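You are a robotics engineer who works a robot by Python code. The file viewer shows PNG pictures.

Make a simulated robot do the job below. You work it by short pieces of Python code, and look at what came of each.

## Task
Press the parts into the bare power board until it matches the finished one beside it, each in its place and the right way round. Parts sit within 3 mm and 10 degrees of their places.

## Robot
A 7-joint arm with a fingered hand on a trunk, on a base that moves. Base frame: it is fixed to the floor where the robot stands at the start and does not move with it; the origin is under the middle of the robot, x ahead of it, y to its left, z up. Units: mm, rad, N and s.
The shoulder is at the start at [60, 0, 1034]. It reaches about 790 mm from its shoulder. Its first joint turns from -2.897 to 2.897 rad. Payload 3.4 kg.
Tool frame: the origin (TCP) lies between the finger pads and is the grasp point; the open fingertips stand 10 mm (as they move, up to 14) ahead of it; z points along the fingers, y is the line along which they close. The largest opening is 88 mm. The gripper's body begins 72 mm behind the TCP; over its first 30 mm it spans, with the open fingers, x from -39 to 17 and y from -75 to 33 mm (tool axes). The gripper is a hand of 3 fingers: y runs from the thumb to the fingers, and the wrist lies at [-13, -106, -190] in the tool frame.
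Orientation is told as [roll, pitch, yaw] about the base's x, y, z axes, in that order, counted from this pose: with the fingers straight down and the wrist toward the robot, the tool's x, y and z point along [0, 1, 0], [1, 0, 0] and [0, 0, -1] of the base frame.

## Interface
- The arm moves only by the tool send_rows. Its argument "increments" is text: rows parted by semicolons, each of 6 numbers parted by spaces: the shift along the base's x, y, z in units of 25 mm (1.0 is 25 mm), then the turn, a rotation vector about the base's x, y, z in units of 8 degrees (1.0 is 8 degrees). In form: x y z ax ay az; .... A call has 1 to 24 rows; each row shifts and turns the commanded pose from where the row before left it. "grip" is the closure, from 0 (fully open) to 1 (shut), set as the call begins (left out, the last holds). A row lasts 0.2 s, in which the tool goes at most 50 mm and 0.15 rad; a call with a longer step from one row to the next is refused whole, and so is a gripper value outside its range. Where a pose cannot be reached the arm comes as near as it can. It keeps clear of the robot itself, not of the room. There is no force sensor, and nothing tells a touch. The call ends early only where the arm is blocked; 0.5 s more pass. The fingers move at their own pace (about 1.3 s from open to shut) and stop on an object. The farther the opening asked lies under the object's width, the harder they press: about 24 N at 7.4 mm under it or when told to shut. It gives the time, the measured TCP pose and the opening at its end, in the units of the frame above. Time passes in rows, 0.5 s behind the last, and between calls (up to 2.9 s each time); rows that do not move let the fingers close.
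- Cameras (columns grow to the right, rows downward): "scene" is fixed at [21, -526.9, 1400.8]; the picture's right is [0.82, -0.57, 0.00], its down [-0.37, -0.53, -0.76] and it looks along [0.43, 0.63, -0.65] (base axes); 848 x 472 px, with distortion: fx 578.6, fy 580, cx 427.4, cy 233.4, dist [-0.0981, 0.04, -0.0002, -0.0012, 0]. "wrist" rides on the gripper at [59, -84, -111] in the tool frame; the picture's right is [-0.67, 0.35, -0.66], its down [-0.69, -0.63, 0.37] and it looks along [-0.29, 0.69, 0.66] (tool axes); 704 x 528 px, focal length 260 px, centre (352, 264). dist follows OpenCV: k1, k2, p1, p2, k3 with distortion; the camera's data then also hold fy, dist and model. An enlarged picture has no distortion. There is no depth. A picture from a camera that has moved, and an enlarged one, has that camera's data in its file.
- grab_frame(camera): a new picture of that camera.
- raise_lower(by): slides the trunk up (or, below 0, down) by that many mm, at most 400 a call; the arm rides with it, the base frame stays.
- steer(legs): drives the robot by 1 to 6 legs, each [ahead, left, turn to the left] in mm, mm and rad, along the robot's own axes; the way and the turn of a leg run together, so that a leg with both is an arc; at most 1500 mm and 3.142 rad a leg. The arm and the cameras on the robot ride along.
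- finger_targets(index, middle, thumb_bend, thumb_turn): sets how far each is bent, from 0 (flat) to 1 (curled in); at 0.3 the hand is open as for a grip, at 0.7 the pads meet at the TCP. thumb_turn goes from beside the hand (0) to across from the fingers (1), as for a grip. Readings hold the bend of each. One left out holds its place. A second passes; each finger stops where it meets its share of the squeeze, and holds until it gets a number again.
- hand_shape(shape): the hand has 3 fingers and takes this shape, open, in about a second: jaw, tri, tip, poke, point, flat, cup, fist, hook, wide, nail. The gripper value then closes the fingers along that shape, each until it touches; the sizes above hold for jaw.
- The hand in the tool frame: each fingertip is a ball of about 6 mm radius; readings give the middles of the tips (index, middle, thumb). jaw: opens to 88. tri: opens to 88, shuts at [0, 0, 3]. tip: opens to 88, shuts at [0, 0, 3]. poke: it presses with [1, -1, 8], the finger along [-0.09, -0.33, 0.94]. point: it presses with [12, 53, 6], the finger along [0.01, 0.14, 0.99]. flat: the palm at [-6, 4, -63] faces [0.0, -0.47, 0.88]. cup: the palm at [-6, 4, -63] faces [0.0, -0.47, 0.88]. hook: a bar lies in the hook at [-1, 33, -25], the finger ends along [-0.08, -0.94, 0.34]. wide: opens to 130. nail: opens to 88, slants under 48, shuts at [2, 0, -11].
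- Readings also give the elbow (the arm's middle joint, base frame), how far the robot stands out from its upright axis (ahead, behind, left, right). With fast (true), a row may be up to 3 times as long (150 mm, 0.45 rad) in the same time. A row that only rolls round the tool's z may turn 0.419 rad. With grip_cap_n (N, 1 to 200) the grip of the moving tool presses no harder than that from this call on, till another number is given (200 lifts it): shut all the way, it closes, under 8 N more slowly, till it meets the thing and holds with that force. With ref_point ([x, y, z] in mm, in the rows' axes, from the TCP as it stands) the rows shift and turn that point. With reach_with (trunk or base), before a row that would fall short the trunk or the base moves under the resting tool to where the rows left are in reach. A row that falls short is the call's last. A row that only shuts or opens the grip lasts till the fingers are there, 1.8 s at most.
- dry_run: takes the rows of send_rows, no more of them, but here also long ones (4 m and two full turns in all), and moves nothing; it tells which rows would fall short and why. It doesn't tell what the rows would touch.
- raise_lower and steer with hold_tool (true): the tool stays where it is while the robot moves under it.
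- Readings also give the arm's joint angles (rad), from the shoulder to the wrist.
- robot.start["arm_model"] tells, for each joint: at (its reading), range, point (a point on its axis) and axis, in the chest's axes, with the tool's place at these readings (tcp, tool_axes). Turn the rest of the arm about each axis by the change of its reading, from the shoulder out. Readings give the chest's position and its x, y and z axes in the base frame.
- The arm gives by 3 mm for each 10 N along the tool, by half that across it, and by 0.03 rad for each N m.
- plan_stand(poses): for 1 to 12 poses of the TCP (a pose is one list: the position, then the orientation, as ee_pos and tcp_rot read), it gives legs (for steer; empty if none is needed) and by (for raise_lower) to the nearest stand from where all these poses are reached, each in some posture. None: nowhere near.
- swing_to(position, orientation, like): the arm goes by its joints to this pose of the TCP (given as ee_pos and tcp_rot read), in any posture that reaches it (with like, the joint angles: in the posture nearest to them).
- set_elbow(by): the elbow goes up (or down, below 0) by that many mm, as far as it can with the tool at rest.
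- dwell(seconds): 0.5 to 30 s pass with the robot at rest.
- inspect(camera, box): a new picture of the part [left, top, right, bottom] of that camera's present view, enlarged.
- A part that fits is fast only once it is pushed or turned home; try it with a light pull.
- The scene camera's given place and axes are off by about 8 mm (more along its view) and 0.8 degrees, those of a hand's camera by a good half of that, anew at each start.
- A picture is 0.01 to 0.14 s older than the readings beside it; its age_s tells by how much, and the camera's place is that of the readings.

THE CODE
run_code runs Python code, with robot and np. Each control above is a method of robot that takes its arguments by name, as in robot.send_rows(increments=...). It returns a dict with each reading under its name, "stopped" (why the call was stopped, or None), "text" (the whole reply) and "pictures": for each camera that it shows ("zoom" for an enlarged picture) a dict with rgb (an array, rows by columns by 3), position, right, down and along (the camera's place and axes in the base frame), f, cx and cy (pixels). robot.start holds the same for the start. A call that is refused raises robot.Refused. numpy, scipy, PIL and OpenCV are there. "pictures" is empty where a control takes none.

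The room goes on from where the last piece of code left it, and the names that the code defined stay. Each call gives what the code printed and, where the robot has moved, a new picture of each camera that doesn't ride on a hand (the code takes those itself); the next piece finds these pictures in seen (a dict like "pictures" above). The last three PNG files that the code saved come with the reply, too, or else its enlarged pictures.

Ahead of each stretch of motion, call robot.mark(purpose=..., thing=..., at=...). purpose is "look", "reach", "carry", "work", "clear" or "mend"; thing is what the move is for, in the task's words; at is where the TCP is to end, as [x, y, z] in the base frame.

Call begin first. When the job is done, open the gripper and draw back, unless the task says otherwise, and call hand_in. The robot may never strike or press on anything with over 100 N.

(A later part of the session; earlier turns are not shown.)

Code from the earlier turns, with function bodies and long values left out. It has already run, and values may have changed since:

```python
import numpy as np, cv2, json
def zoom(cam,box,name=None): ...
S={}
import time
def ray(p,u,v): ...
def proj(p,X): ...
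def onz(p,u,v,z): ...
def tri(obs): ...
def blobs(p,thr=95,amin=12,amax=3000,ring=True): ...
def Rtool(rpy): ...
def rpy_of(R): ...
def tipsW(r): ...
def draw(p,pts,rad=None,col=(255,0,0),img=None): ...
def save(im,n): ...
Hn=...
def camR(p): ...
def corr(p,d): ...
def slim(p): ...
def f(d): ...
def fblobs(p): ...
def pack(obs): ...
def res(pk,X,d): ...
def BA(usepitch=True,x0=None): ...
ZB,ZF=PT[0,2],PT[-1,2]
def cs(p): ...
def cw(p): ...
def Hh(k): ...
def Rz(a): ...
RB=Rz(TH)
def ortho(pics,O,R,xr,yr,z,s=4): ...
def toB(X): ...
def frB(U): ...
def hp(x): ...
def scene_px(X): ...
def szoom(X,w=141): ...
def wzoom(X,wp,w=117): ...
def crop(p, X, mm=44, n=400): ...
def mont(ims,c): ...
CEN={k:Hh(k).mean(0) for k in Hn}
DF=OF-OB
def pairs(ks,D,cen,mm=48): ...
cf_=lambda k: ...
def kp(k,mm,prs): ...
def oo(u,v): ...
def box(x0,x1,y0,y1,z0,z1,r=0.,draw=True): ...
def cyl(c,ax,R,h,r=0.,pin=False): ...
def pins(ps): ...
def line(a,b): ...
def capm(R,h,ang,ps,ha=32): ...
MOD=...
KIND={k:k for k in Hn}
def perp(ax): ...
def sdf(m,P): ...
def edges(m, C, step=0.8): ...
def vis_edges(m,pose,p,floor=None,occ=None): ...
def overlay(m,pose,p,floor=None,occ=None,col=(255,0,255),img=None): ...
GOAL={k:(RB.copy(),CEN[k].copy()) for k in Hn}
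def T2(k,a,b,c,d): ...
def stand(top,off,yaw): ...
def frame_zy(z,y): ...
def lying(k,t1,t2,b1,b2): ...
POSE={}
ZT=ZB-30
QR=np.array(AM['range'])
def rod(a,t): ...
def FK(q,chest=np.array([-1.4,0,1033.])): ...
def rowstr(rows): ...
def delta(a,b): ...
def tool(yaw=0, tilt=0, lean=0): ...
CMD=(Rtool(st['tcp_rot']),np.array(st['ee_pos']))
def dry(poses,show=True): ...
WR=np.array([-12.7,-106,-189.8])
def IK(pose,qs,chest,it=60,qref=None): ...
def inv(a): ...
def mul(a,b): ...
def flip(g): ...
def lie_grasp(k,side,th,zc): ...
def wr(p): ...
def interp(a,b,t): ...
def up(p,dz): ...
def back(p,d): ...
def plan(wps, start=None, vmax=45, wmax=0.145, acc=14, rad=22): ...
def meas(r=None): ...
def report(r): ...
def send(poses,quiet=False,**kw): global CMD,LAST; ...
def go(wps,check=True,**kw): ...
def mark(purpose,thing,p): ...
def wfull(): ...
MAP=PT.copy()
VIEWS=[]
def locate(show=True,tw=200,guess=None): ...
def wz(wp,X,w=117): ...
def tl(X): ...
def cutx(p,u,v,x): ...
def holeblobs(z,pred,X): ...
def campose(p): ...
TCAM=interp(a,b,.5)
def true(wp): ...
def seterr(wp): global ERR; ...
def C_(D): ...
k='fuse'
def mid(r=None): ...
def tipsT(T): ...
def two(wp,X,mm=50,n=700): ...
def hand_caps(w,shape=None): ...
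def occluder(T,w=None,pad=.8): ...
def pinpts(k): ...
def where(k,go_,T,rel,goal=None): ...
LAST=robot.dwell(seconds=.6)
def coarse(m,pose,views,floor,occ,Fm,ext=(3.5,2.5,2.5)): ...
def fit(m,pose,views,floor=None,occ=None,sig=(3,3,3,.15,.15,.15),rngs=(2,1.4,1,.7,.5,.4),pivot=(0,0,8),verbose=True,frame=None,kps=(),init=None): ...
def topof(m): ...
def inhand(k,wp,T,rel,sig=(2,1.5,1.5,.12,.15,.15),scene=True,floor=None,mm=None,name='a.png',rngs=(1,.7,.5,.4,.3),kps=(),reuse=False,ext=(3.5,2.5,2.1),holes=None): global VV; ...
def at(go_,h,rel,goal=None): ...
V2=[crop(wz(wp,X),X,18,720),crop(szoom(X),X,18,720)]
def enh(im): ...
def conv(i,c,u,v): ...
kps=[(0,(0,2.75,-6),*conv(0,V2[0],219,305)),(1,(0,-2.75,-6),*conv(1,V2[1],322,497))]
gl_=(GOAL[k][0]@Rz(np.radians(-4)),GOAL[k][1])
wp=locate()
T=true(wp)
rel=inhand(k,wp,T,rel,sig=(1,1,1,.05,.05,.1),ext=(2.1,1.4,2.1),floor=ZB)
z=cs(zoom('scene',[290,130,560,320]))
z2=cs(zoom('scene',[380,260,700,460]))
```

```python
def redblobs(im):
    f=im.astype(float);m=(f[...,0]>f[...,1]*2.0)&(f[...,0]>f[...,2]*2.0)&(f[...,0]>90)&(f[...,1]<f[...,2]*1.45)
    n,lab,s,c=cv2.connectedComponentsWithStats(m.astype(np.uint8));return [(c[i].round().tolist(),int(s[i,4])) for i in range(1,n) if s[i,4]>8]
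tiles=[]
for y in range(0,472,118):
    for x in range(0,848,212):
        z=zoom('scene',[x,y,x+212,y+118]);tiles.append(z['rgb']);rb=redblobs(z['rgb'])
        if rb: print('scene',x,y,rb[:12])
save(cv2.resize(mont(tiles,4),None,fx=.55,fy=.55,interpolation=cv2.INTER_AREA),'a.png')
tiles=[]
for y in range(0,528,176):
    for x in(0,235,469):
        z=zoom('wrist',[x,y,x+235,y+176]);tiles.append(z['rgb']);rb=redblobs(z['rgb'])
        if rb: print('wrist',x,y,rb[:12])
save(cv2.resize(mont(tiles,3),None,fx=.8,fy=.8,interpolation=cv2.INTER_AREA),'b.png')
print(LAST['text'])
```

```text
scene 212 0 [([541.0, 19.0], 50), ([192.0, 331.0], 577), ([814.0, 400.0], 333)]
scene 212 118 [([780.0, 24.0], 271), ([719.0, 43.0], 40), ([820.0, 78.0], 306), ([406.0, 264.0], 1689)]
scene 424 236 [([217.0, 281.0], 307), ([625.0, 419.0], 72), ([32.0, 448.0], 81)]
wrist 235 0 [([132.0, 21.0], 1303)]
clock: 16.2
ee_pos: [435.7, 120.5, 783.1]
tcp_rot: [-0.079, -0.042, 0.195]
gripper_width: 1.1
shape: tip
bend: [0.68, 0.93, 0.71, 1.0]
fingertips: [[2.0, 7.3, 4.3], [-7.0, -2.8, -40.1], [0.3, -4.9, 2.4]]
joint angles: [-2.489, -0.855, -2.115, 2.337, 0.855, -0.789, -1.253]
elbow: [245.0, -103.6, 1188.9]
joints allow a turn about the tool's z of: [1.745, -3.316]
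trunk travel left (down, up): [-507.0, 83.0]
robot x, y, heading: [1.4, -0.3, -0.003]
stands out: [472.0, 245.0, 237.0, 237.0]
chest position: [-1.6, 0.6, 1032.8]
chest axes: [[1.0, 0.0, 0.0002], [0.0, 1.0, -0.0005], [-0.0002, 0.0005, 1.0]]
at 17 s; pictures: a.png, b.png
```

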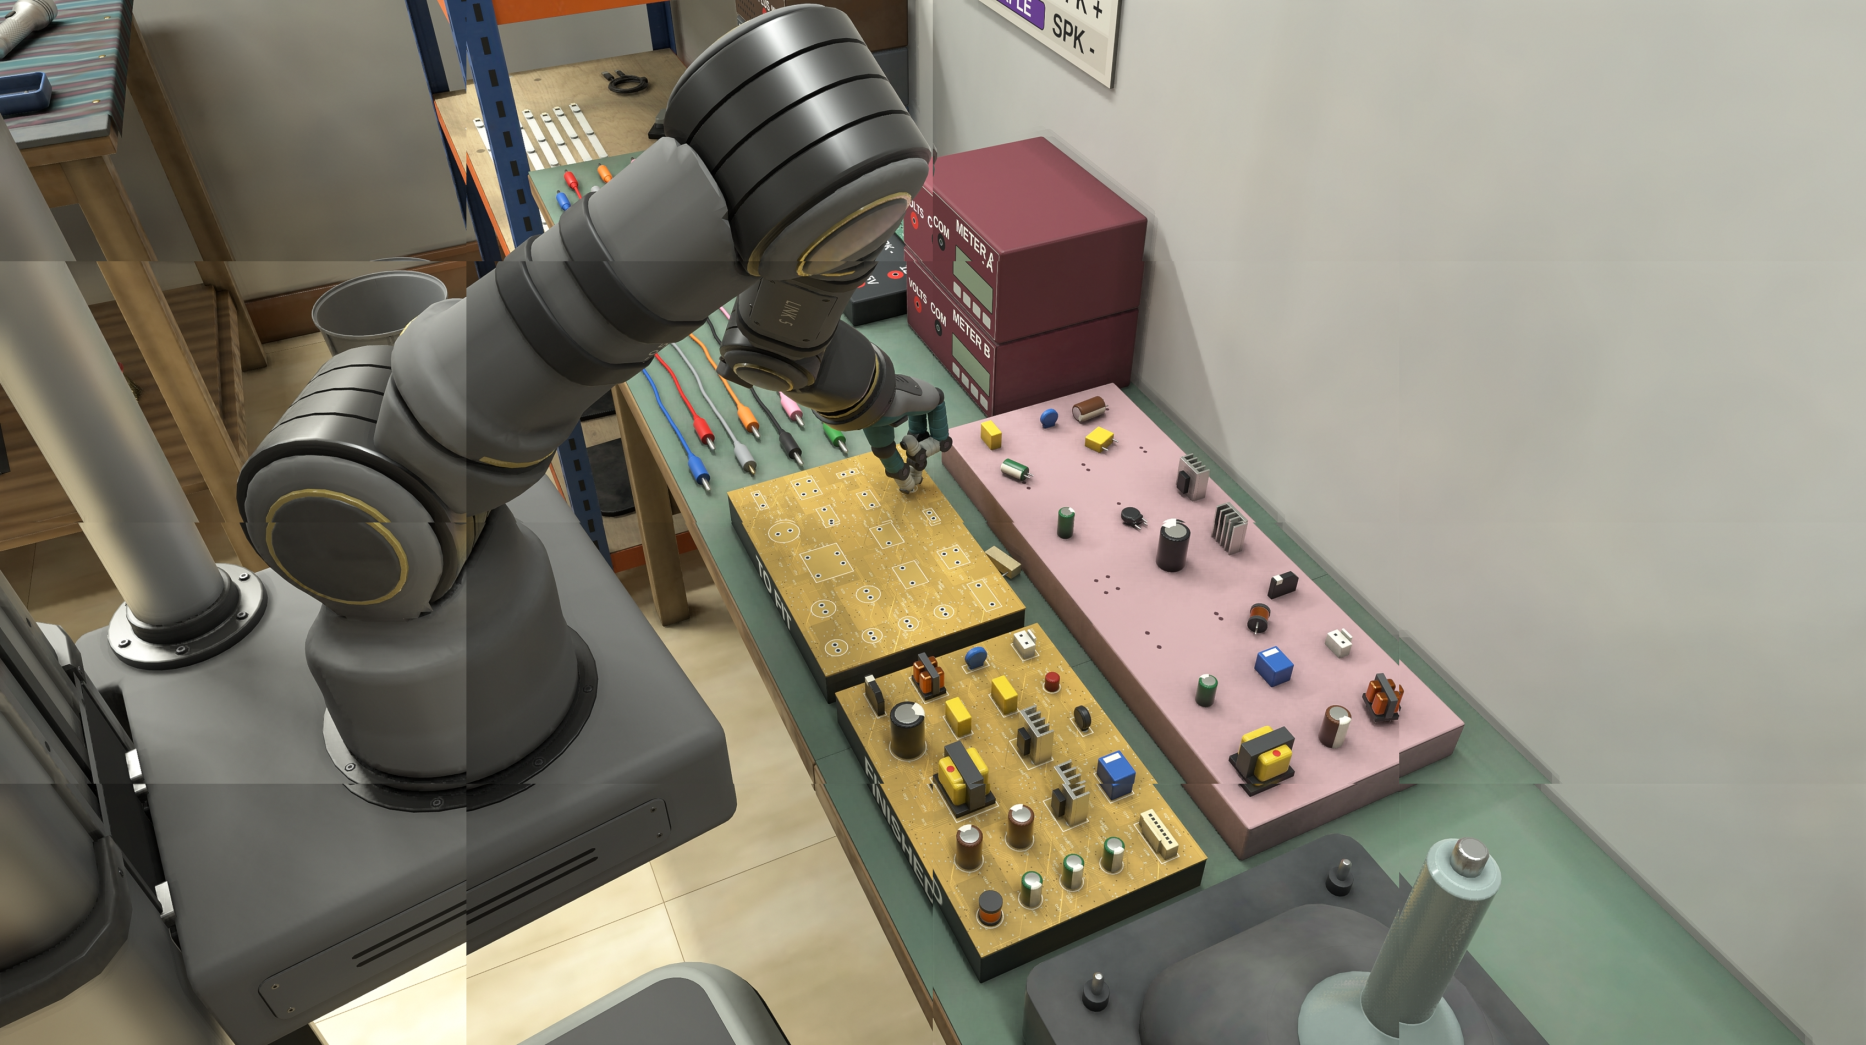

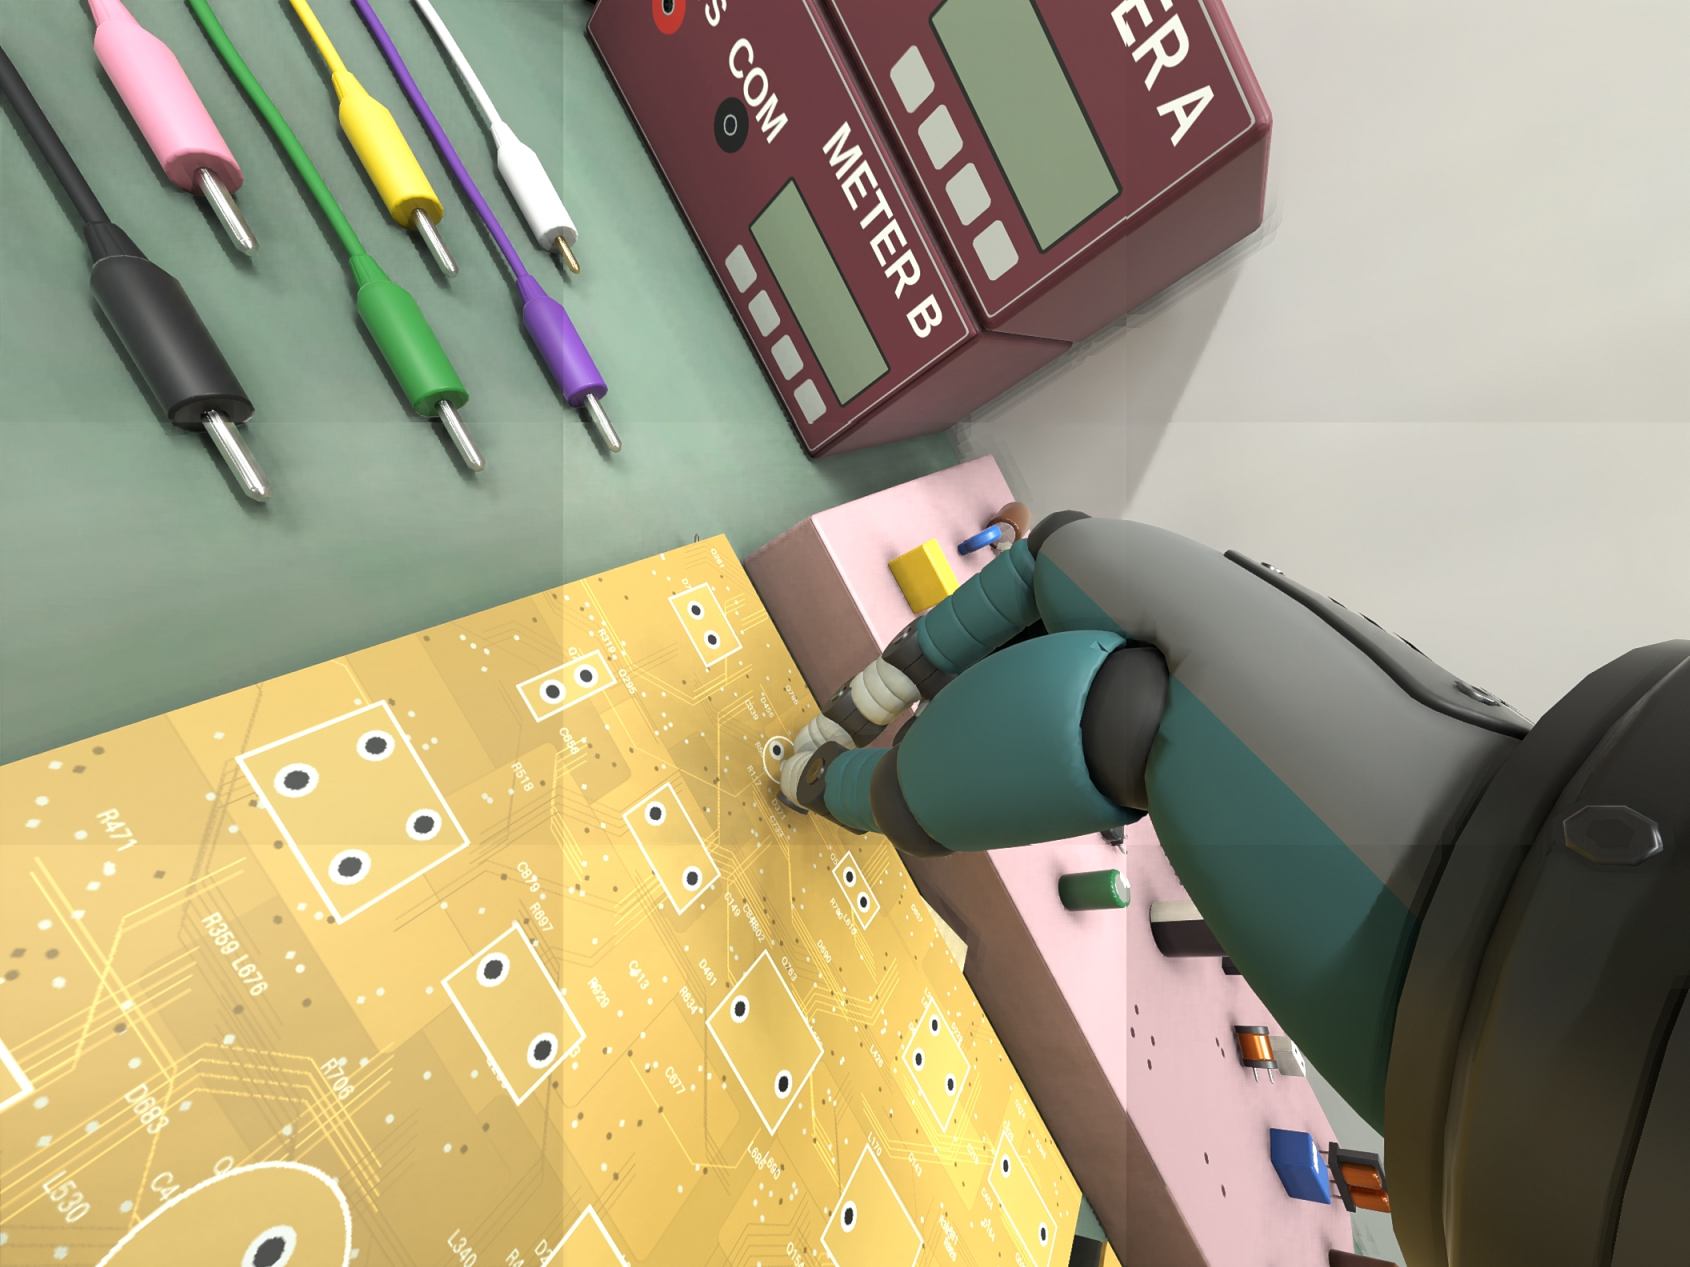

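```python
u,v=235+(697/.8-704)/3,176+(538/.8-528)/3
print('pin seen at',toB(onz(wp,u,v,ZT+7)),toB(onz(wp,u,v,ZT+3)))
AX7=np.array([0,.6,.8])
def ringpts(s,R,n=14):
    a=np.linspace(0,2*np.pi,n,endpoint=False);return WR+AX7*s+R*(np.cos(a)[:,None]*[1,0,0]+np.sin(a)[:,None]*[0,.8,-.6])
def body():
    C=[WR,WR+AX7*35,WR+AX7*62,[-10,-10,-84],[-8,14,-76],[-18,-20,-88]];Rr=[52,42,40,24,20,22]
    for p in ringpts(98,30): C.append(p);Rr.append(11)
    cp=TCAM[1]-TCAM[0][:,2]*12
    for s in(-6,6): C.append(cp+TCAM[0][:,0]*s);Rr.append(18)
    for t in np.linspace(.2,.8,4): C.append(cp+(WR+AX7*70+[30,0,0]-cp)*t);Rr.append(9)
    return np.array(C,float),np.array(Rr,float)
BC,BR=body()
def drawhand(p,T,w):
    im=np.ascontiguousarray(p['rgb'].copy());C,Rr=hand_caps(w);C=np.vstack([C[::3],BC]);Rr=np.r_[Rr[::3],BR]
    for c,r_ in zip(C@T[0].T+T[1],Rr): im=draw(p,c,r_,img=im,col=(0,255,255))
    return im
z=szoom(T[1]+T[0]@[0,-50,-90],230);save(drawhand(z,T,1),'a.png')
T1=mul(campose(corr(VIEWS[0]['w'],VIEWS[0]['d'])),inv(TCAM));save(np.vstack([drawhand(S['h2'],T1,21.6),drawhand(S['h1'],T1,21.6)]),'b.png')
save(wz(wp,onz(wp,u,v,ZT+5),60)['rgb'],'c.png')
```

```text
pin seen at [ 91.12 114.22 747.52] [ 95.1  115.15 743.52]
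at 17 s; pictures: a.png, b.png, c.png
```

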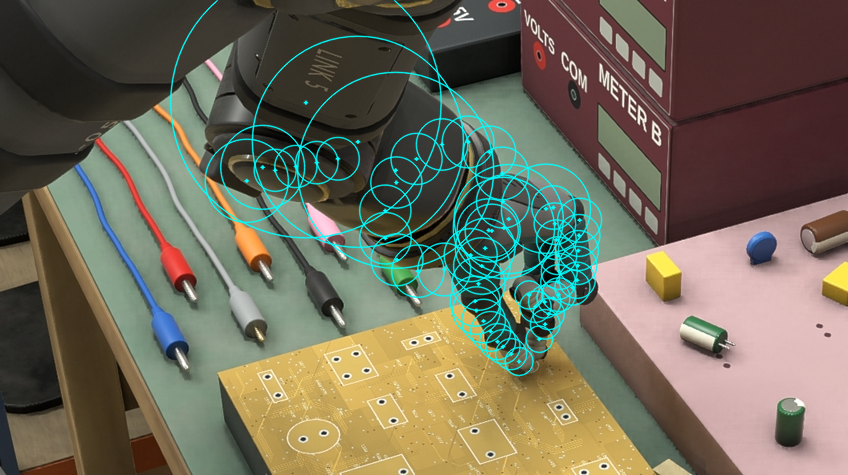

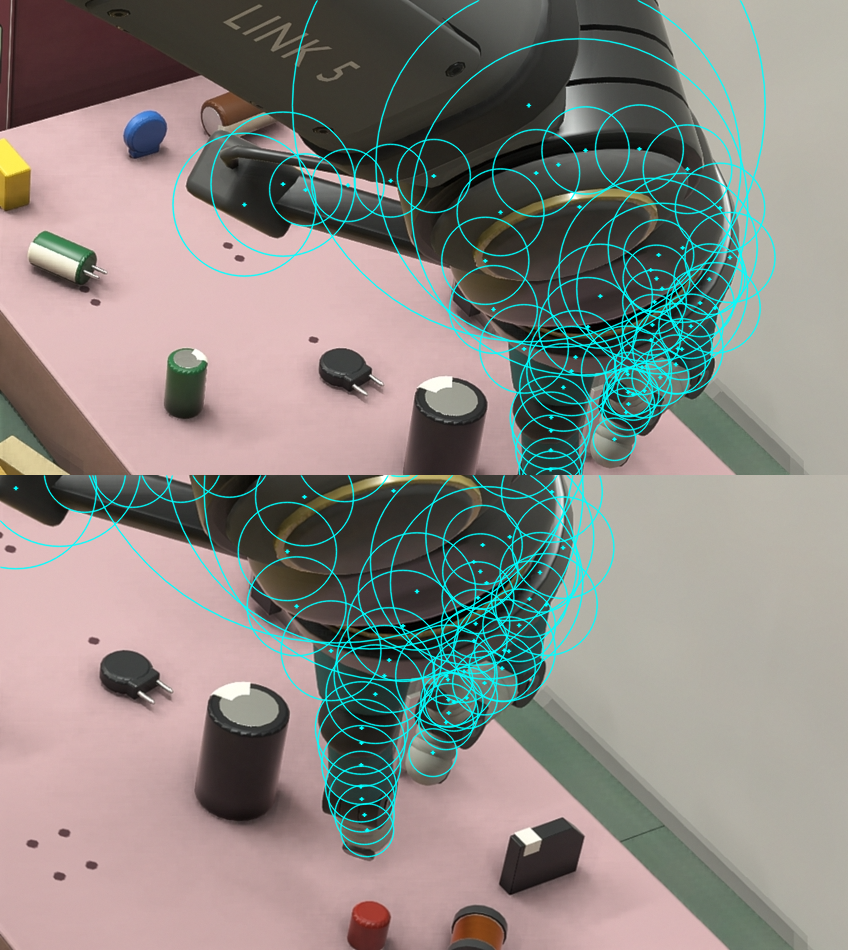

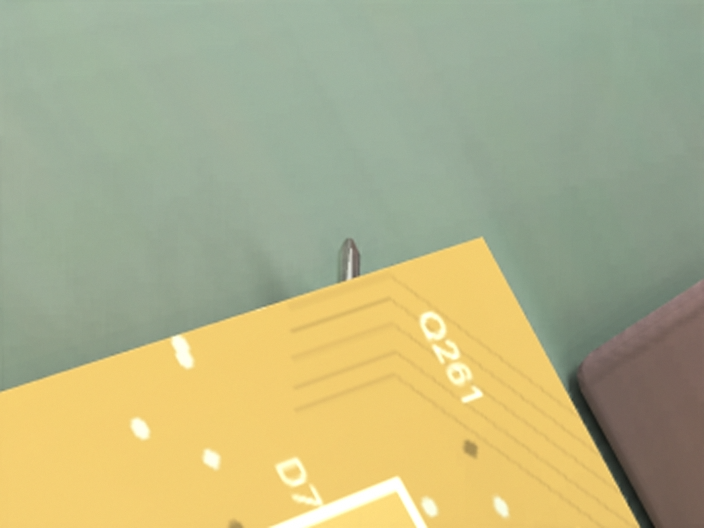

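```python
WORLD={k:POSE[k] for k in POSE if k!='fuse'}
for k in Hn: WORLD['fin_'+k]=(RB,CEN[k]+DF);KIND['fin_'+k]=KIND[k]
ENV=dict(foam=(111,282.5,-333,103,ZT,ZF),board=(-77.5,77.5,-107.5,107.5,ZT,ZB),fin=(-77.5,77.5,-339.5,-124.5,ZT,ZB),bench=(-115,330,-900,900,ZT-40,ZT),wall=(325,500,-900,900,0,2000),
 meter=(170,325,128,275,ZT,914),press=(-70,150,-650,-365,ZT,822),column=(10,70,-532,-472,ZT,1015),leads=(-90,130,135,700,ZT,ZT+16),psu=(140,325,275,600,ZT,800))
def bsd(P,b):
    lo,hi=np.array(b[::2],float),np.array(b[1::2],float);q=np.abs(P-(lo+hi)/2)-(hi-lo)/2;return np.linalg.norm(np.maximum(q,0),axis=-1)+np.minimum(q.max(-1),0)
def clear(poses,w,skip=(),shape=None,held=None,n=5,show=True):
    C,Rr=hand_caps(w,shape);nf=len(C);C=np.vstack([C,BC]);Rr=np.r_[Rr,BR];nb=len(C)
    if held:
        k,rel=held;m=MOD[KIND[k]];g=np.stack(np.meshgrid(*[np.arange(-18,34,2.5)]*3),-1).reshape(-1,3);g=g[np.abs(sdf(m,g)+.6)<1.3];g=np.vstack([g[::max(len(g)//150,1)],pinpts(k)])
        C=np.vstack([C,g@rel[0].T+rel[1]]);Rr=np.r_[Rr,np.full(len(g),.6)]
    if isinstance(poses,tuple): poses=[poses]
    Ps=[poses[0]]+[interp(a,b,t) for a,b in zip(poses[:-1],poses[1:]) for t in(.34,.67,1)]
    X=np.stack([C@R.T+t for R,t in Ps]);U=toB(X);out={}
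    def rec(nm,d):
        d=d-Rr;i=np.unravel_index(d.argmin(),d.shape);out[nm]=(round(float(d[i]),1),'f' if i[1]<nf else('b' if i[1]<nb else 'p'),int(i[0]/3+.5))
    for nm,b in ENV.items():
        if nm not in skip: rec(nm,bsd(U,b))
    ch=np.array(LAST['chest position']);rec('platform',bsd(X-ch,(-150,165,-142,142,-260,-150)))
    for k,(R,t) in WORLD.items():
        if k in skip or np.linalg.norm(X-t,axis=-1).min()>110: continue
        rec(k,sdf(MOD[KIND[k]],(X-t)@R))
    o=sorted(out.items(),key=lambda a:a[1][0])[:n]
    if show: print('  clear',o)
    return o
k='ind'
for th in(30,35,40,45):
    g=lie_grasp(k,1,th,8);g=(g[0],g[1]-g[0]@[.6,0,2.7]);print(th);clear(g,24,skip=[k])
    rel_=mul(inv(g),POSE[k]);p=mul(GOAL[k],inv(rel_));clear(p,20,skip=[k])
    print(dry([up(CMD,70),up(g,60),g,up(g,60),up(p,60),p],False)['text'].split('\n')[0])
```

```text
30
  clear [('foam', (0.7, 'f', 0)), ('wcon', (17.8, 'f', 0)), ('rect', (20.9, 'f', 0)), ('big', (25.6, 'f', 0)), ('relay', (26.2, 'f', 0))]
  clear [('board', (1.1, 'f', 0)), ('bench', (31.1, 'f', 0)), ('fin', (33.4, 'f', 0)), ('fin_rect', (43.2, 'f', 0)), ('fin_choke', (47.3, 'f', 0))]
would fall short: row 5 (row 5: joint 1, 6 at its end (1 is at the shoulder); short by 128.0 mm and 1.1 rad; another posture of the arm reaches the last pose; with reach_with the robot looks for a place from which the rows are in reach)
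35
  clear [('foam', (0.7, 'f', 0)), ('wcon', (17.9, 'f', 0)), ('rect', (18.4, 'f', 0)), ('hsa', (21.5, 'b', 0)), ('big', (23.4, 'f', 0))]
  clear [('board', (1.2, 'f', 0)), ('bench', (31.2, 'f', 0)), ('fin', (33.3, 'f', 0)), ('fin_rect', (43.2, 'f', 0)), ('fin_choke', (47.3, 'f', 0))]
would fall short: row 5 (row 5: joint 1, 6 at its end (1 is at the shoulder); short by 127.0 mm and 1.1 rad; another posture of the arm reaches the last pose; with reach_with the robot looks for a place from which the rows are in reach)
40
  clear [('foam', (0.7, 'f', 0)), ('hsa', (10.2, 'b', 0)), ('rect', (15.9, 'f', 0)), ('wcon', (18.1, 'f', 0)), ('big', (21.4, 'f', 0))]
  clear [('board', (1.2, 'f', 0)), ('bench', (31.2, 'f', 0)), ('fin', (33.3, 'f', 0)), ('fin_rect', (43.2, 'f', 0)), ('fin_choke', (47.3, 'f', 0))]
would fall short: row 5 (row 5: joint 1, 6 at its end (1 is at the shoulder); short by 116.0 mm and 0.995 rad; another posture of the arm reaches the last pose; with reach_with the robot looks for a place from which the rows are in reach)
45
  clear [('hsa', (-1.2, 'b', 0)), ('foam', (0.8, 'f', 0)), ('rect', (13.4, 'f', 0)), ('wcon', (18.3, 'f', 0)), ('big', (19.7, 'f', 0))]
  clear [('board', (1.2, 'f', 0)), ('bench', (31.2, 'f', 0)), ('fin', (33.3, 'f', 0)), ('fin_rect', (43.2, 'f', 0)), ('fin_choke', (47.4, 'f', 0))]
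would fall short: row 5 (row 5: joint 1, 6 at its end (1 is at the shoulder); short by 148.0 mm and 1.274 rad; another posture of the arm reaches the last pose; with reach_with the robot looks for a place from which the rows are in reach)
at 17 s; pictures: scene
```

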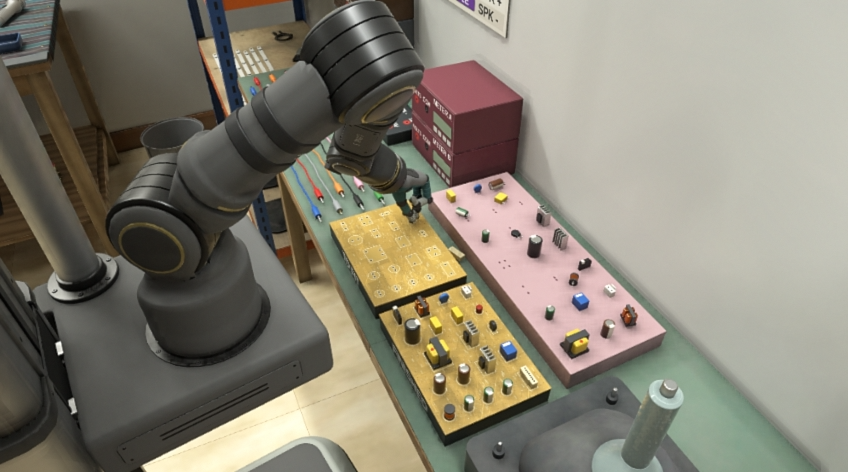

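```python
CH=np.array([-1.0,0,1034.])
rng=np.random.default_rng(0)
def sols(pose,chest=CH,n=24,branch=1):
    out=[];w=wr(pose)-chest;az=-np.arctan2(w[1],w[0]-60)
    for i in range(n):
        q=np.array([az+rng.uniform(-1.2,1.2),rng.uniform(.2,1.4),rng.uniform(-1.5,1.5),rng.uniform(1,2.3),rng.uniform(-2.5,2.5),rng.uniform(-1.7,1.7),rng.uniform(-2.7,2.7)])
        q,e=IK(pose,q,chest,it=50)
        if e<1e-3 and q[1]*branch>0:
            P=FK(q,chest)[2];out.append((np.minimum(q-QR[:,0],QR[:,1]-q).min(),q,P[3]))
    return out
def showsols(nm,pose,chest=CH,n=24):
    s=sols(pose,chest,n);print(nm,'wrist',wr(pose).round(),'d',np.linalg.norm(wr(pose)-chest-[60.9,0,0]).round())
    for sg in(1,-1):
        t=[x for x in s if x[1][5]*sg>0]
        if t:
            b=max(t,key=lambda x:x[2][2]+300*min(x[0],.25));print('    ',b[1],'margin',b[0].round(2),'elbow',b[2].round())
t0=time.time()
for k,go_,fl in(('ind','ind',0),('ntc','ntc',1),('yl','y1',1),('gl','g3',0)):
    g=lie_grasp(k,1,38 if k!='ntc' else 25,8);p=mul(flip(GOAL[go_]) if fl else GOAL[go_],mul(inv(POSE[k]),g));showsols(k+' pick',g);showsols(k+' place',p)
for yaw in(0,-90,180,90): showsols('mid yaw %d'%yaw,(tool(yaw),frB([10,-20,790])))
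print(time.time()-t0)
```

```text
ind pick wrist [580.   6. 940.] d 529.0
     [ 0.13  1.19  0.25  1.05 -1.2   1.31  1.28] margin 0.69 elbow [ 313.  -24. 1100.]
     [-0.03  1.18 -0.02  1.05  2.19 -1.21 -1.92] margin 0.67 elbow [ 313.    5. 1103.]
ind place wrist [424. 156. 883.] d 424.0
     [-0.6   1.   -0.22  1.73 -0.11  1.46 -2.26] margin 0.55 elbow [ 260.  127. 1147.]
     [ 0.13  1.14  0.63  1.73  2.44 -1.68  1.39] margin 0.33 elbow [ 308.  -13. 1118.]
ntc pick wrist [443.  49. 956.] d 394.0
     [-0.08  0.73  0.06  1.88 -1.97  0.41  1.7 ] margin 0.69 elbow [ 258.   17. 1206.]
     [-0.17  0.73 -0.04  1.88  1.17 -0.36 -1.38] margin 0.69 elbow [ 256.   31. 1206.]
ntc place wrist [275. 221. 843.] d 363.0
     [-0.87  1.   -0.07  2.03 -1.41  1.21 -1.96] margin 0.54 elbow [ 214.  180. 1147.]
     [-0.81  0.99 -0.01  2.03  1.7  -1.25  1.19] margin 0.54 elbow [ 224.  171. 1147.]
yl pick wrist [464. 151. 938.] d 442.0
     [-0.47  0.9  -0.14  1.63 -1.7   0.49  1.43] margin 0.93 elbow [ 262.   97. 1170.]
     [-0.37  0.89 -0.02  1.63  1.39 -0.56 -1.73] margin 0.93 elbow [ 269.   81. 1171.]
yl place wrist [230. 264. 885.] d 347.0
     [-0.98  0.84  0.02  2.09 -1.13  1.15 -2.22] margin 0.47 elbow [ 180.  180. 1182.]
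     [-0.99  0.84  0.01  2.09  2.02 -1.14  0.92] margin 0.47 elbow [ 179.  181. 1182.]
gl pick wrist [378. 148. 939.] d 363.0
     [-0.28  0.71  0.17  2.02 -2.04  0.72  1.68] margin 0.54 elbow [ 247.   59. 1209.]
     [-0.43  0.71  0.    2.02  1.12 -0.64 -1.4 ] margin 0.54 elbow [ 237.   82. 1210.]
gl place wrist [ 482. -165.  886.] d 477.0
     [ 0.44  1.1   0.09  1.43  0.62  1.47 -1.54] margin 0.53 elbow [ 286. -103. 1121.]
     [ 0.25  1.11 -0.16  1.43 -2.33 -1.57  1.49] margin 0.44 elbow [ 299.  -68. 1119.]
mid yaw 0 wrist [275.  67. 980.] d 231.0
mid yaw -90 wrist [385. 170. 980.] d 371.0
     [-0.83  0.65 -0.38  1.99 -0.35  0.97  2.45] margin 0.55 elbow [ 193.  125. 1223.]
     [-0.12  0.65  0.4   1.99  2.32 -1.17 -0.34] margin 0.54 elbow [ 241.   35. 1222.]
mid yaw 180 wrist [488.  59. 980.] d 436.0
     [ 0.57  1.08  0.94  1.67 -0.53  1.42 -2.41] margin 0.58 elbow [ 276. -106. 1140.]
     [-0.8   1.03 -0.87  1.67 -2.36 -1.55 -0.24] margin 0.45 elbow [ 242.  149. 1150.]
mid yaw 90 wrist [378. -44. 980.] d 325.0
     [ 0.51  0.54  0.39  2.19  0.83  0.63 -2.32] margin 0.38 elbow [ 208.  -68. 1241.]
     [ 0.18  0.51  0.05  2.19 -2.1  -0.74  0.69] margin 0.38 elbow [ 214.  -27. 1245.]
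7.160041093826294
at 17 s; pictures: none, as the robot has not moved
```

```python
def track(q,poses,chest=CH,show=True):
    Q=[];worst=0
    for p in poses:
        q,e=IK(p,q,chest,it=40);Q.append(q);worst=max(worst,e)
    Q=np.array(Q);mg=np.minimum(Q-QR[:,0],QR[:,1]-Q).min(0)
    if show: print('   end',Q[-1],'margins',mg,'err',round(worst,3),'maxstep',np.abs(np.diff(Q,axis=0)).max().round(2))
    return Q
k='ind';g=lie_grasp(k,1,36,8);g=(g[0],g[1]-g[0]@[.6,0,2.7]);rel_=mul(inv(g),POSE[k]);p=mul(GOAL[k],inv(rel_))
P=plan([(up(g,70),20),(up(p,60),45),(p,14)],start=g);print(len(P));clear(P[2:-2],14,skip=[k],held=(k,rel_))
qn=np.array(LAST['joint angles'])
for qs in([0.13,1.19,0.25,1.05,-1.2,1.31,1.28],[-0.03,1.18,-0.02,1.05,2.19,-1.21,-1.92]):
    q,e=IK(g,np.array(qs),CH);print(q);track(q,P)
    A=up(CMD,110);qa,_=IK(A,qn,CH);B=up(g,110);qb,_=IK(B,q,CH);print('  swing',qa,qb)
    L=[FK(qa+(qb-qa)*t,CH)[:2] for t in np.linspace(0,1,11)];print(np.array([toB(l[1]) for l in L]).round().tolist());clear(L,24)
```

```text
26
  clear [('board', (17.8, 'p', 21)), ('fin', (39.8, 'p', 21)), ('fin_rect', (42.4, 'p', 21)), ('fin_choke', (42.7, 'p', 15)), ('rect', (42.8, 'p', 0))]
[ 0.14  1.16  0.26  1.09 -1.2   1.28  1.3 ]
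   end [-1.46  2.06 -1.45  1.71  1.07  2.01  3.  ] margins [1.4  0.   1.09 0.78 1.68 0.   0.  ] err 0.082 maxstep 0.38
  swing [-2.19 -0.37 -1.75  2.35  1.53 -0.49 -1.63] [ 0.16  0.92  0.29  1.15 -1.13  1.39  1.15]
[[55.0, 47.0, 893.0], [114.0, 81.0, 986.0], [134.0, 111.0, 1050.0], [138.0, 133.0, 1070.0], [140.0, 137.0, 1052.0], [147.0, 117.0, 1013.0], [159.0, 76.0, 971.0], [173.0, 20.0, 937.0], [189.0, -45.0, 913.0], [205.0, -116.0, 899.0], [215.0, -196.0, 895.0]]
  clear [('wall', (49.4, 'f', 10)), ('meter', (63.4, 'f', 6)), ('foam', (110.7, 'f', 10)), ('board', (112.7, 'f', 0)), ('bench', (142.7, 'f', 0))]
[-0.    1.14  0.01  1.09  2.17 -1.19 -1.89]
   end [ 0.13  1.17  0.64  1.71  2.43 -1.72  1.43] margins [2.6  0.89 1.92 0.78 0.32 0.22 1.06] err 0.0 maxstep 0.21
  swing [-2.19 -0.37 -1.75  2.35  1.53 -0.49 -1.63] [ 0.04  0.9   0.08  1.15  2.17 -1.32 -2.03]
[[55.0, 47.0, 893.0], [115.0, 14.0, 968.0], [152.0, -16.0, 1035.0], [173.0, -38.0, 1085.0], [187.0, -52.0, 1112.0], [201.0, -64.0, 1115.0], [216.0, -78.0, 1095.0], [228.0, -99.0, 1056.0], [233.0, -128.0, 1005.0], [229.0, -161.0, 949.0], [215.0, -196.0, 895.0]]
  clear [('wall', (43.9, 'f', 9)), ('meter', (100.4, 'f', 0)), ('foam', (110.7, 'f', 10)), ('board', (112.7, 'f', 0)), ('bench', (142.7, 'f', 0))]
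at 17 s; pictures: none, as the robot has not moved
```

```python
A=(tool(15),frB([62,92,885]))
mark('mend','red fuse',A)
r=go([(up(CMD,15),14),(A,40)],grip=1-25/88,grip_cap_n=6)
wp=locate();T=seterr(wp)
X=frB([86,110,746]);V=two(wp,X,50,720);save(np.hstack([c['rgb'] for c in V]),'a.png');save(wp['rgb'],'b.png')
```

```text
t 18.0 stop None at [ 61.79  91.13 886.6 ] off [-0.21 -0.87  1.6 ] [-0.21 -0.11 -0.07] w 20.5 
  tips [[-0.3, 18.8, 4.3], [-7.0, -2.8, -40.1], [-0.3, -19.4, 3.3]] q [-2.417, -0.595, -1.824, 2.208, 1.531, -0.707, -1.58] chest [-1.7, 0.7, 1032.8]
locate: holes 25 rms px 0.08 d [ 0.81 -4.47  4.69] [-3.75  0.44  1.17] sd at tcp 0.18
true [ 62.66  91.76 885.51] cmd-true [-0.66  0.24 -0.51] [ 0.17  0.09 -0.02] meas-true [-0.88 -0.63  1.09]
at 18 s; pictures: scene, a.png, b.png
```

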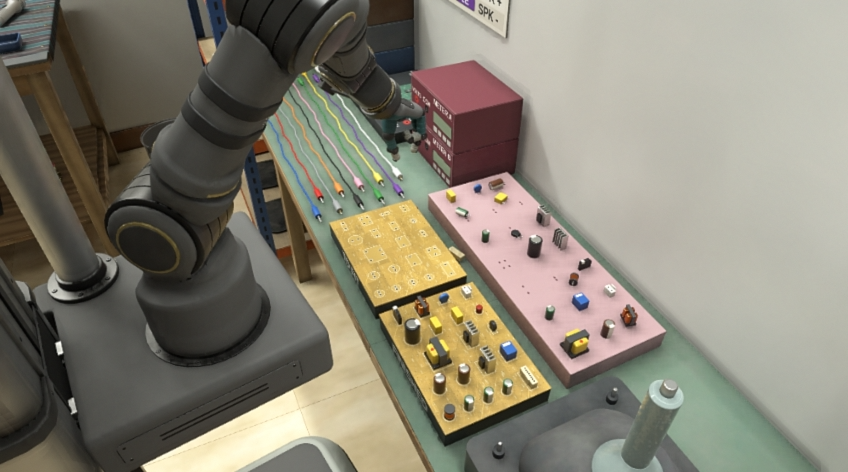

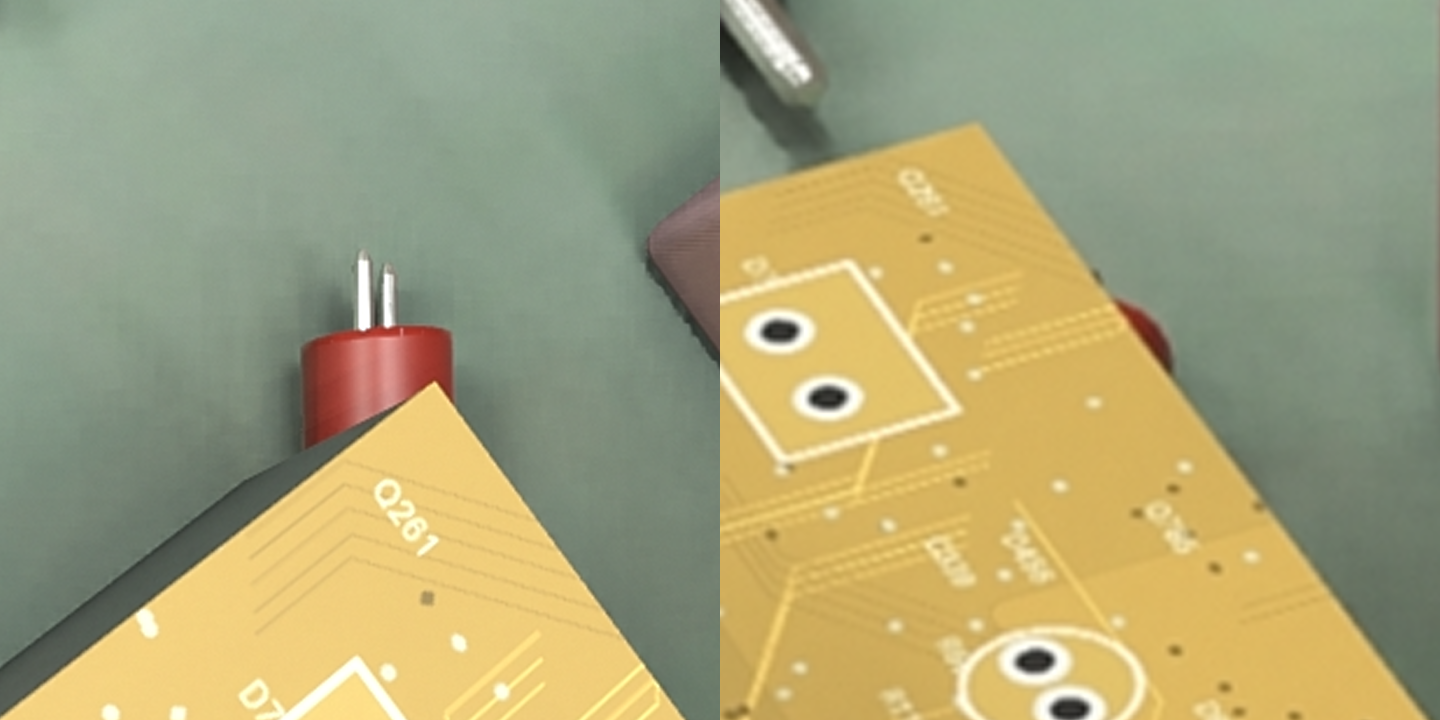

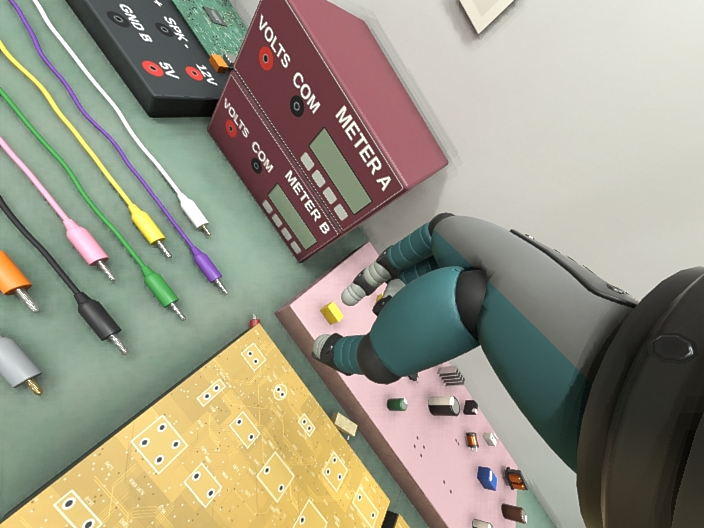

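```python
t1=onz(V[0],363,249,ZT+7.6);t2=onz(V[0],388,263,ZT+2.4);b1=onz(V[0],364,335,ZT+7.6);print(toB(t1),toB(t2),toB(b1))
z=b1-t1;z[2]=0;R=frame_zy(z,t1-t2);pf=(R,(t1+t2)/2+6*R[:,2])
def occb(X,cam):
    t=(ZB-X[:,2])/(cam[2]-X[:,2]);U=toB(X+(cam-X)*t[:,None]);return (X[:,2]<ZB)&(np.abs(U[:,0])<78)&(np.abs(U[:,1])<108)
pf=fit(MOD['fuse'],pf,V,occ=occb,sig=(2,2,.3,.1,.1,.1),kps=[(0,(0,2.75,-6),363,249),(0,(0,-2.75,-6),388,263)],rngs=(.7,.5,.4))
print(toB(pf[1]),pf[0][:,2]@RB,pf[0][:,1]@RB);POSE['fuse']=pf;WORLD['fuse']=pf
save(np.hstack([overlay(MOD['fuse'],pf,c,occ=occb) for c in V]),'a.png')
B=up(g,85);qb,_=IK(B,np.array([0.04,0.9,0.08,1.15,2.17,-1.32,-2.03]),CH);qa=np.array(LAST['joint angles'])
L=[FK(qa+(qb-qa)*t,CH)[:2] for t in np.linspace(0,1,11)];print(np.array([toB(l[1]) for l in L]).round().tolist());clear(L,25)
mark('reach','orange inductor',g)
try:
    LAST=robot.swing_to(position=[float(v) for v in B[1]],orientation=[float(v) for v in rpy_of(B[0])],like=[float(v) for v in qb]);CMD=B;report(LAST)
except robot.Refused as e: print('refused',e)
```

```text
[ 89.83 116.21 748.12] [ 93.2  114.09 742.92] [ 86.28 111.37 748.12]
  fit shift [ 0.22 -0.09  0.07] turn [-2.62 -1.14  0.65] med 0.12 n 66 sd [0.16 0.11 0.26] [1.38 1.3  0.76] kp [ 0.   -0.08 -0.02  0.  ]
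[ 88.13 110.3  745.45] [-0.58 -0.81  0.02] [-0.51  0.39  0.77]
[[62.0, 90.0, 887.0], [128.0, 48.0, 981.0], [161.0, 7.0, 1067.0], [174.0, -21.0, 1131.0], [181.0, -35.0, 1167.0], [191.0, -42.0, 1171.0], [208.0, -52.0, 1144.0], [227.0, -74.0, 1092.0], [237.0, -109.0, 1022.0], [234.0, -152.0, 945.0], [215.0, -196.0, 870.0]]
  clear [('wall', (40.8, 'f', 9)), ('meter', (70.2, 'f', 0)), ('ind', (73.5, 'f', 10)), ('rect', (74.4, 'f', 10)), ('relay', (77.1, 'f', 10))]
t 22.1 stop None at [ 216.18 -195.73  870.1 ] off [0.84 0.02 0.01] [ 0.01 -0.01  0.07] w 20.5 
  tips [[-0.3, 18.8, 4.3], [-7.0, -2.8, -40.1], [-0.3, -19.4, 3.3]] q [0.051, 0.948, 0.094, 1.157, 2.14, -1.292, -1.988] chest [-0.0, -0.4, 1033.6]
at 22 s; pictures: scene, a.png
```

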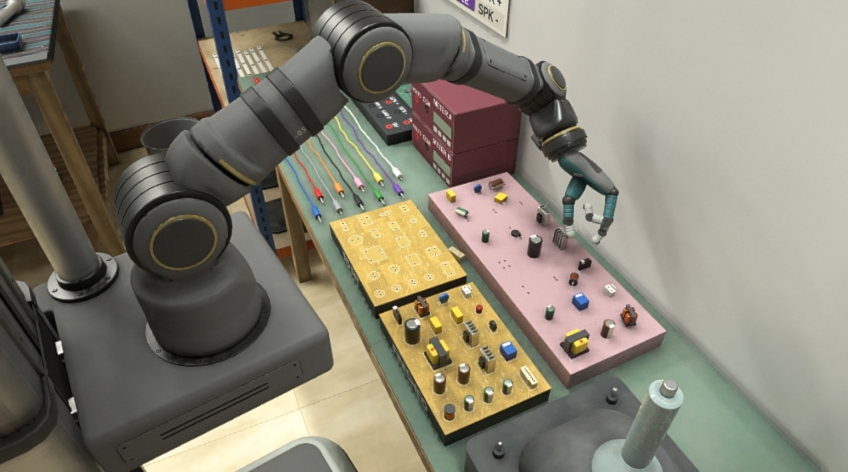

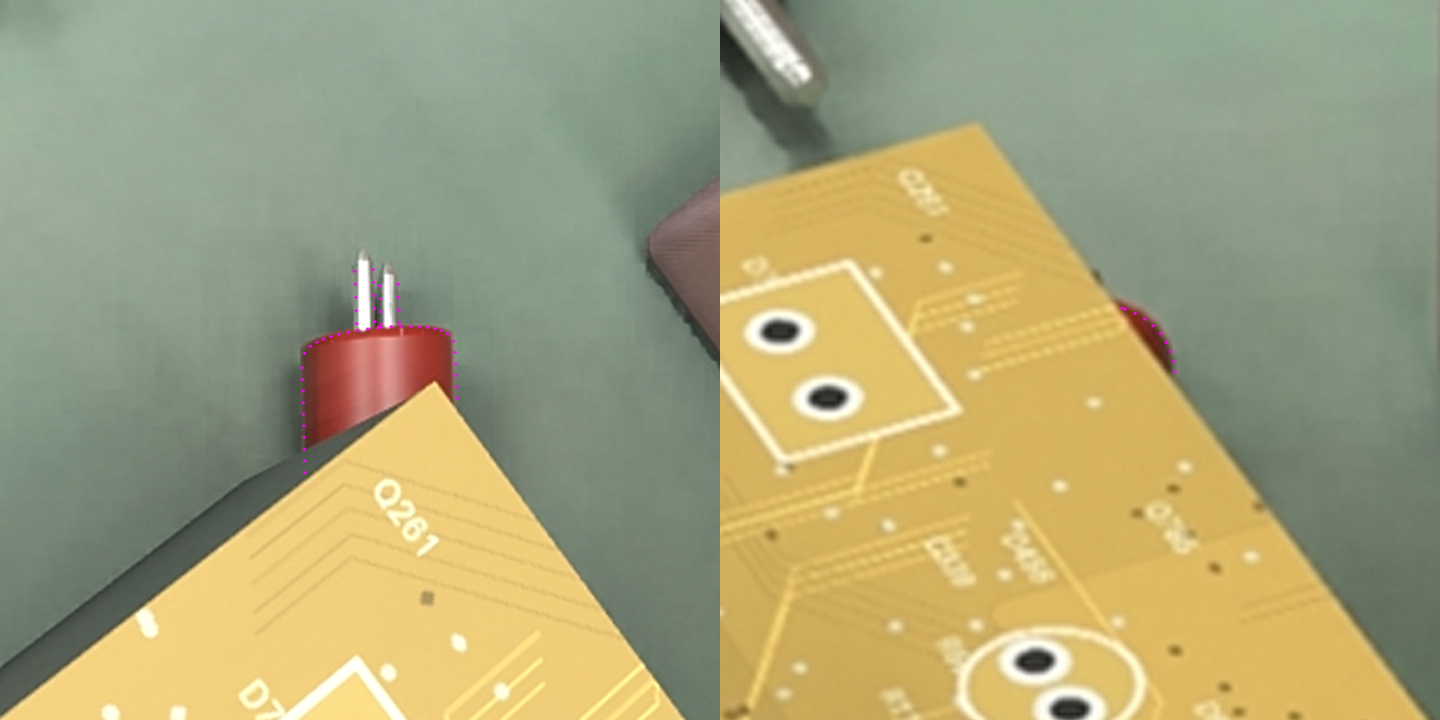

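```python
print(dry([g,up(g,70),up(p,60),p],False)['text'])
def addholes(k,ps=None):
    global MAP
    ps=ps or POSE[k];U=toB(ps[1]);u=min([140.22,195.22,250.22],key=lambda a:abs(a-U[0]));v=min(70.6-61.985*np.arange(7),key=lambda a:abs(a-U[1]))
    yaw=np.round(np.arctan2(*(ps[0][:,0]@RB)[[1,0]])/(np.pi/2))*np.pi/2;o=np.array([0,-.5,0]) if KIND[k]=='relay' else np.zeros(3)
    H=frB(np.array([u,v,ZF])+(pinpts(k)*[1,1,0]+o)@Rz(yaw).T);z=szoom(H.mean(0));B=holeblobs(z,None,H);got=[]
    for uu,vv in B:
        X=onz(z,uu,vv,ZF)
        if np.linalg.norm(H-X,axis=1).min()<1.3 and np.linalg.norm(MAP-X,axis=1).min()>1.5: got.append(X)
    if got: MAP=np.vstack([MAP,got]);print('holes added',k,toB(np.array(got))[:,:2].round(2).tolist())
addholes('fuse',(RB,frB([195,-177,ZF])))
r=go([(up(g,12),25)])
wp=locate();T=seterr(wp)
X=g[1]+[0,0,5];V=two(wp,X,60,720);save(np.hstack([draw(c,tipsT(T)[[0,2]],6,img=overlay(MOD[k],POSE[k],c,ZF)) for c in V]),'a.png')
```

```text
every row is in reach
fingertips at the last pose, as now bent (base frame): [[284.0, 10.0, 777.0], [309.0, 48.0, 797.0], [320.0, 7.0, 778.0]]
holes added fuse [[195.3, -174.4], [195.31, -180.07]]
t 23.3 stop None at [ 213.31 -193.54  797.5 ] off [-2.03  2.2   0.41] [0.05 0.03 0.18] w 20.5 
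  tips [[-0.3, 18.8, 4.3], [-7.0, -2.8, -40.1], [-0.3, -19.4, 3.3]] q [0.044, 1.108, 0.089, 1.121, 2.1, -1.222, -1.878] chest [0.1, -0.4, 1033.6]
locate: few holes 2
Traceback (most recent call last):
  File "code25", line 28, in seterr
    T=true(wp);ERR=(CMD[0]@T[0].T,CMD[1]-T[1]);print('true',toB(T[1]),'cmd-true',ERR[1]@RB,np.degrees(Rot.from_matrix(ERR[0]).as_rotvec())@RB,'meas-true',(meas()[1]-T[1])@RB);return T
  File "code25", line 24, in true
    def true(wp): return mul(campose(wp),inv(TCAM))
                             ~~~~~~~^^^^
  File "code25", line 21, in campose
    def campose(p): return camR(p),np.array(p['position'])
                           ~~~~^^^
  File "code8", line 13, in camR
    M=np.stack([p['right'],p['down'],p['along']],1); U,_,Vt=np.linalg.svd(M); return U@Vt
                ~^^^^^^^^^
TypeError: 'NoneType' object is not subscriptable
at 23 s; pictures: scene, 281_zoom.png, 285_zoom.png, 286_zoom.png
```

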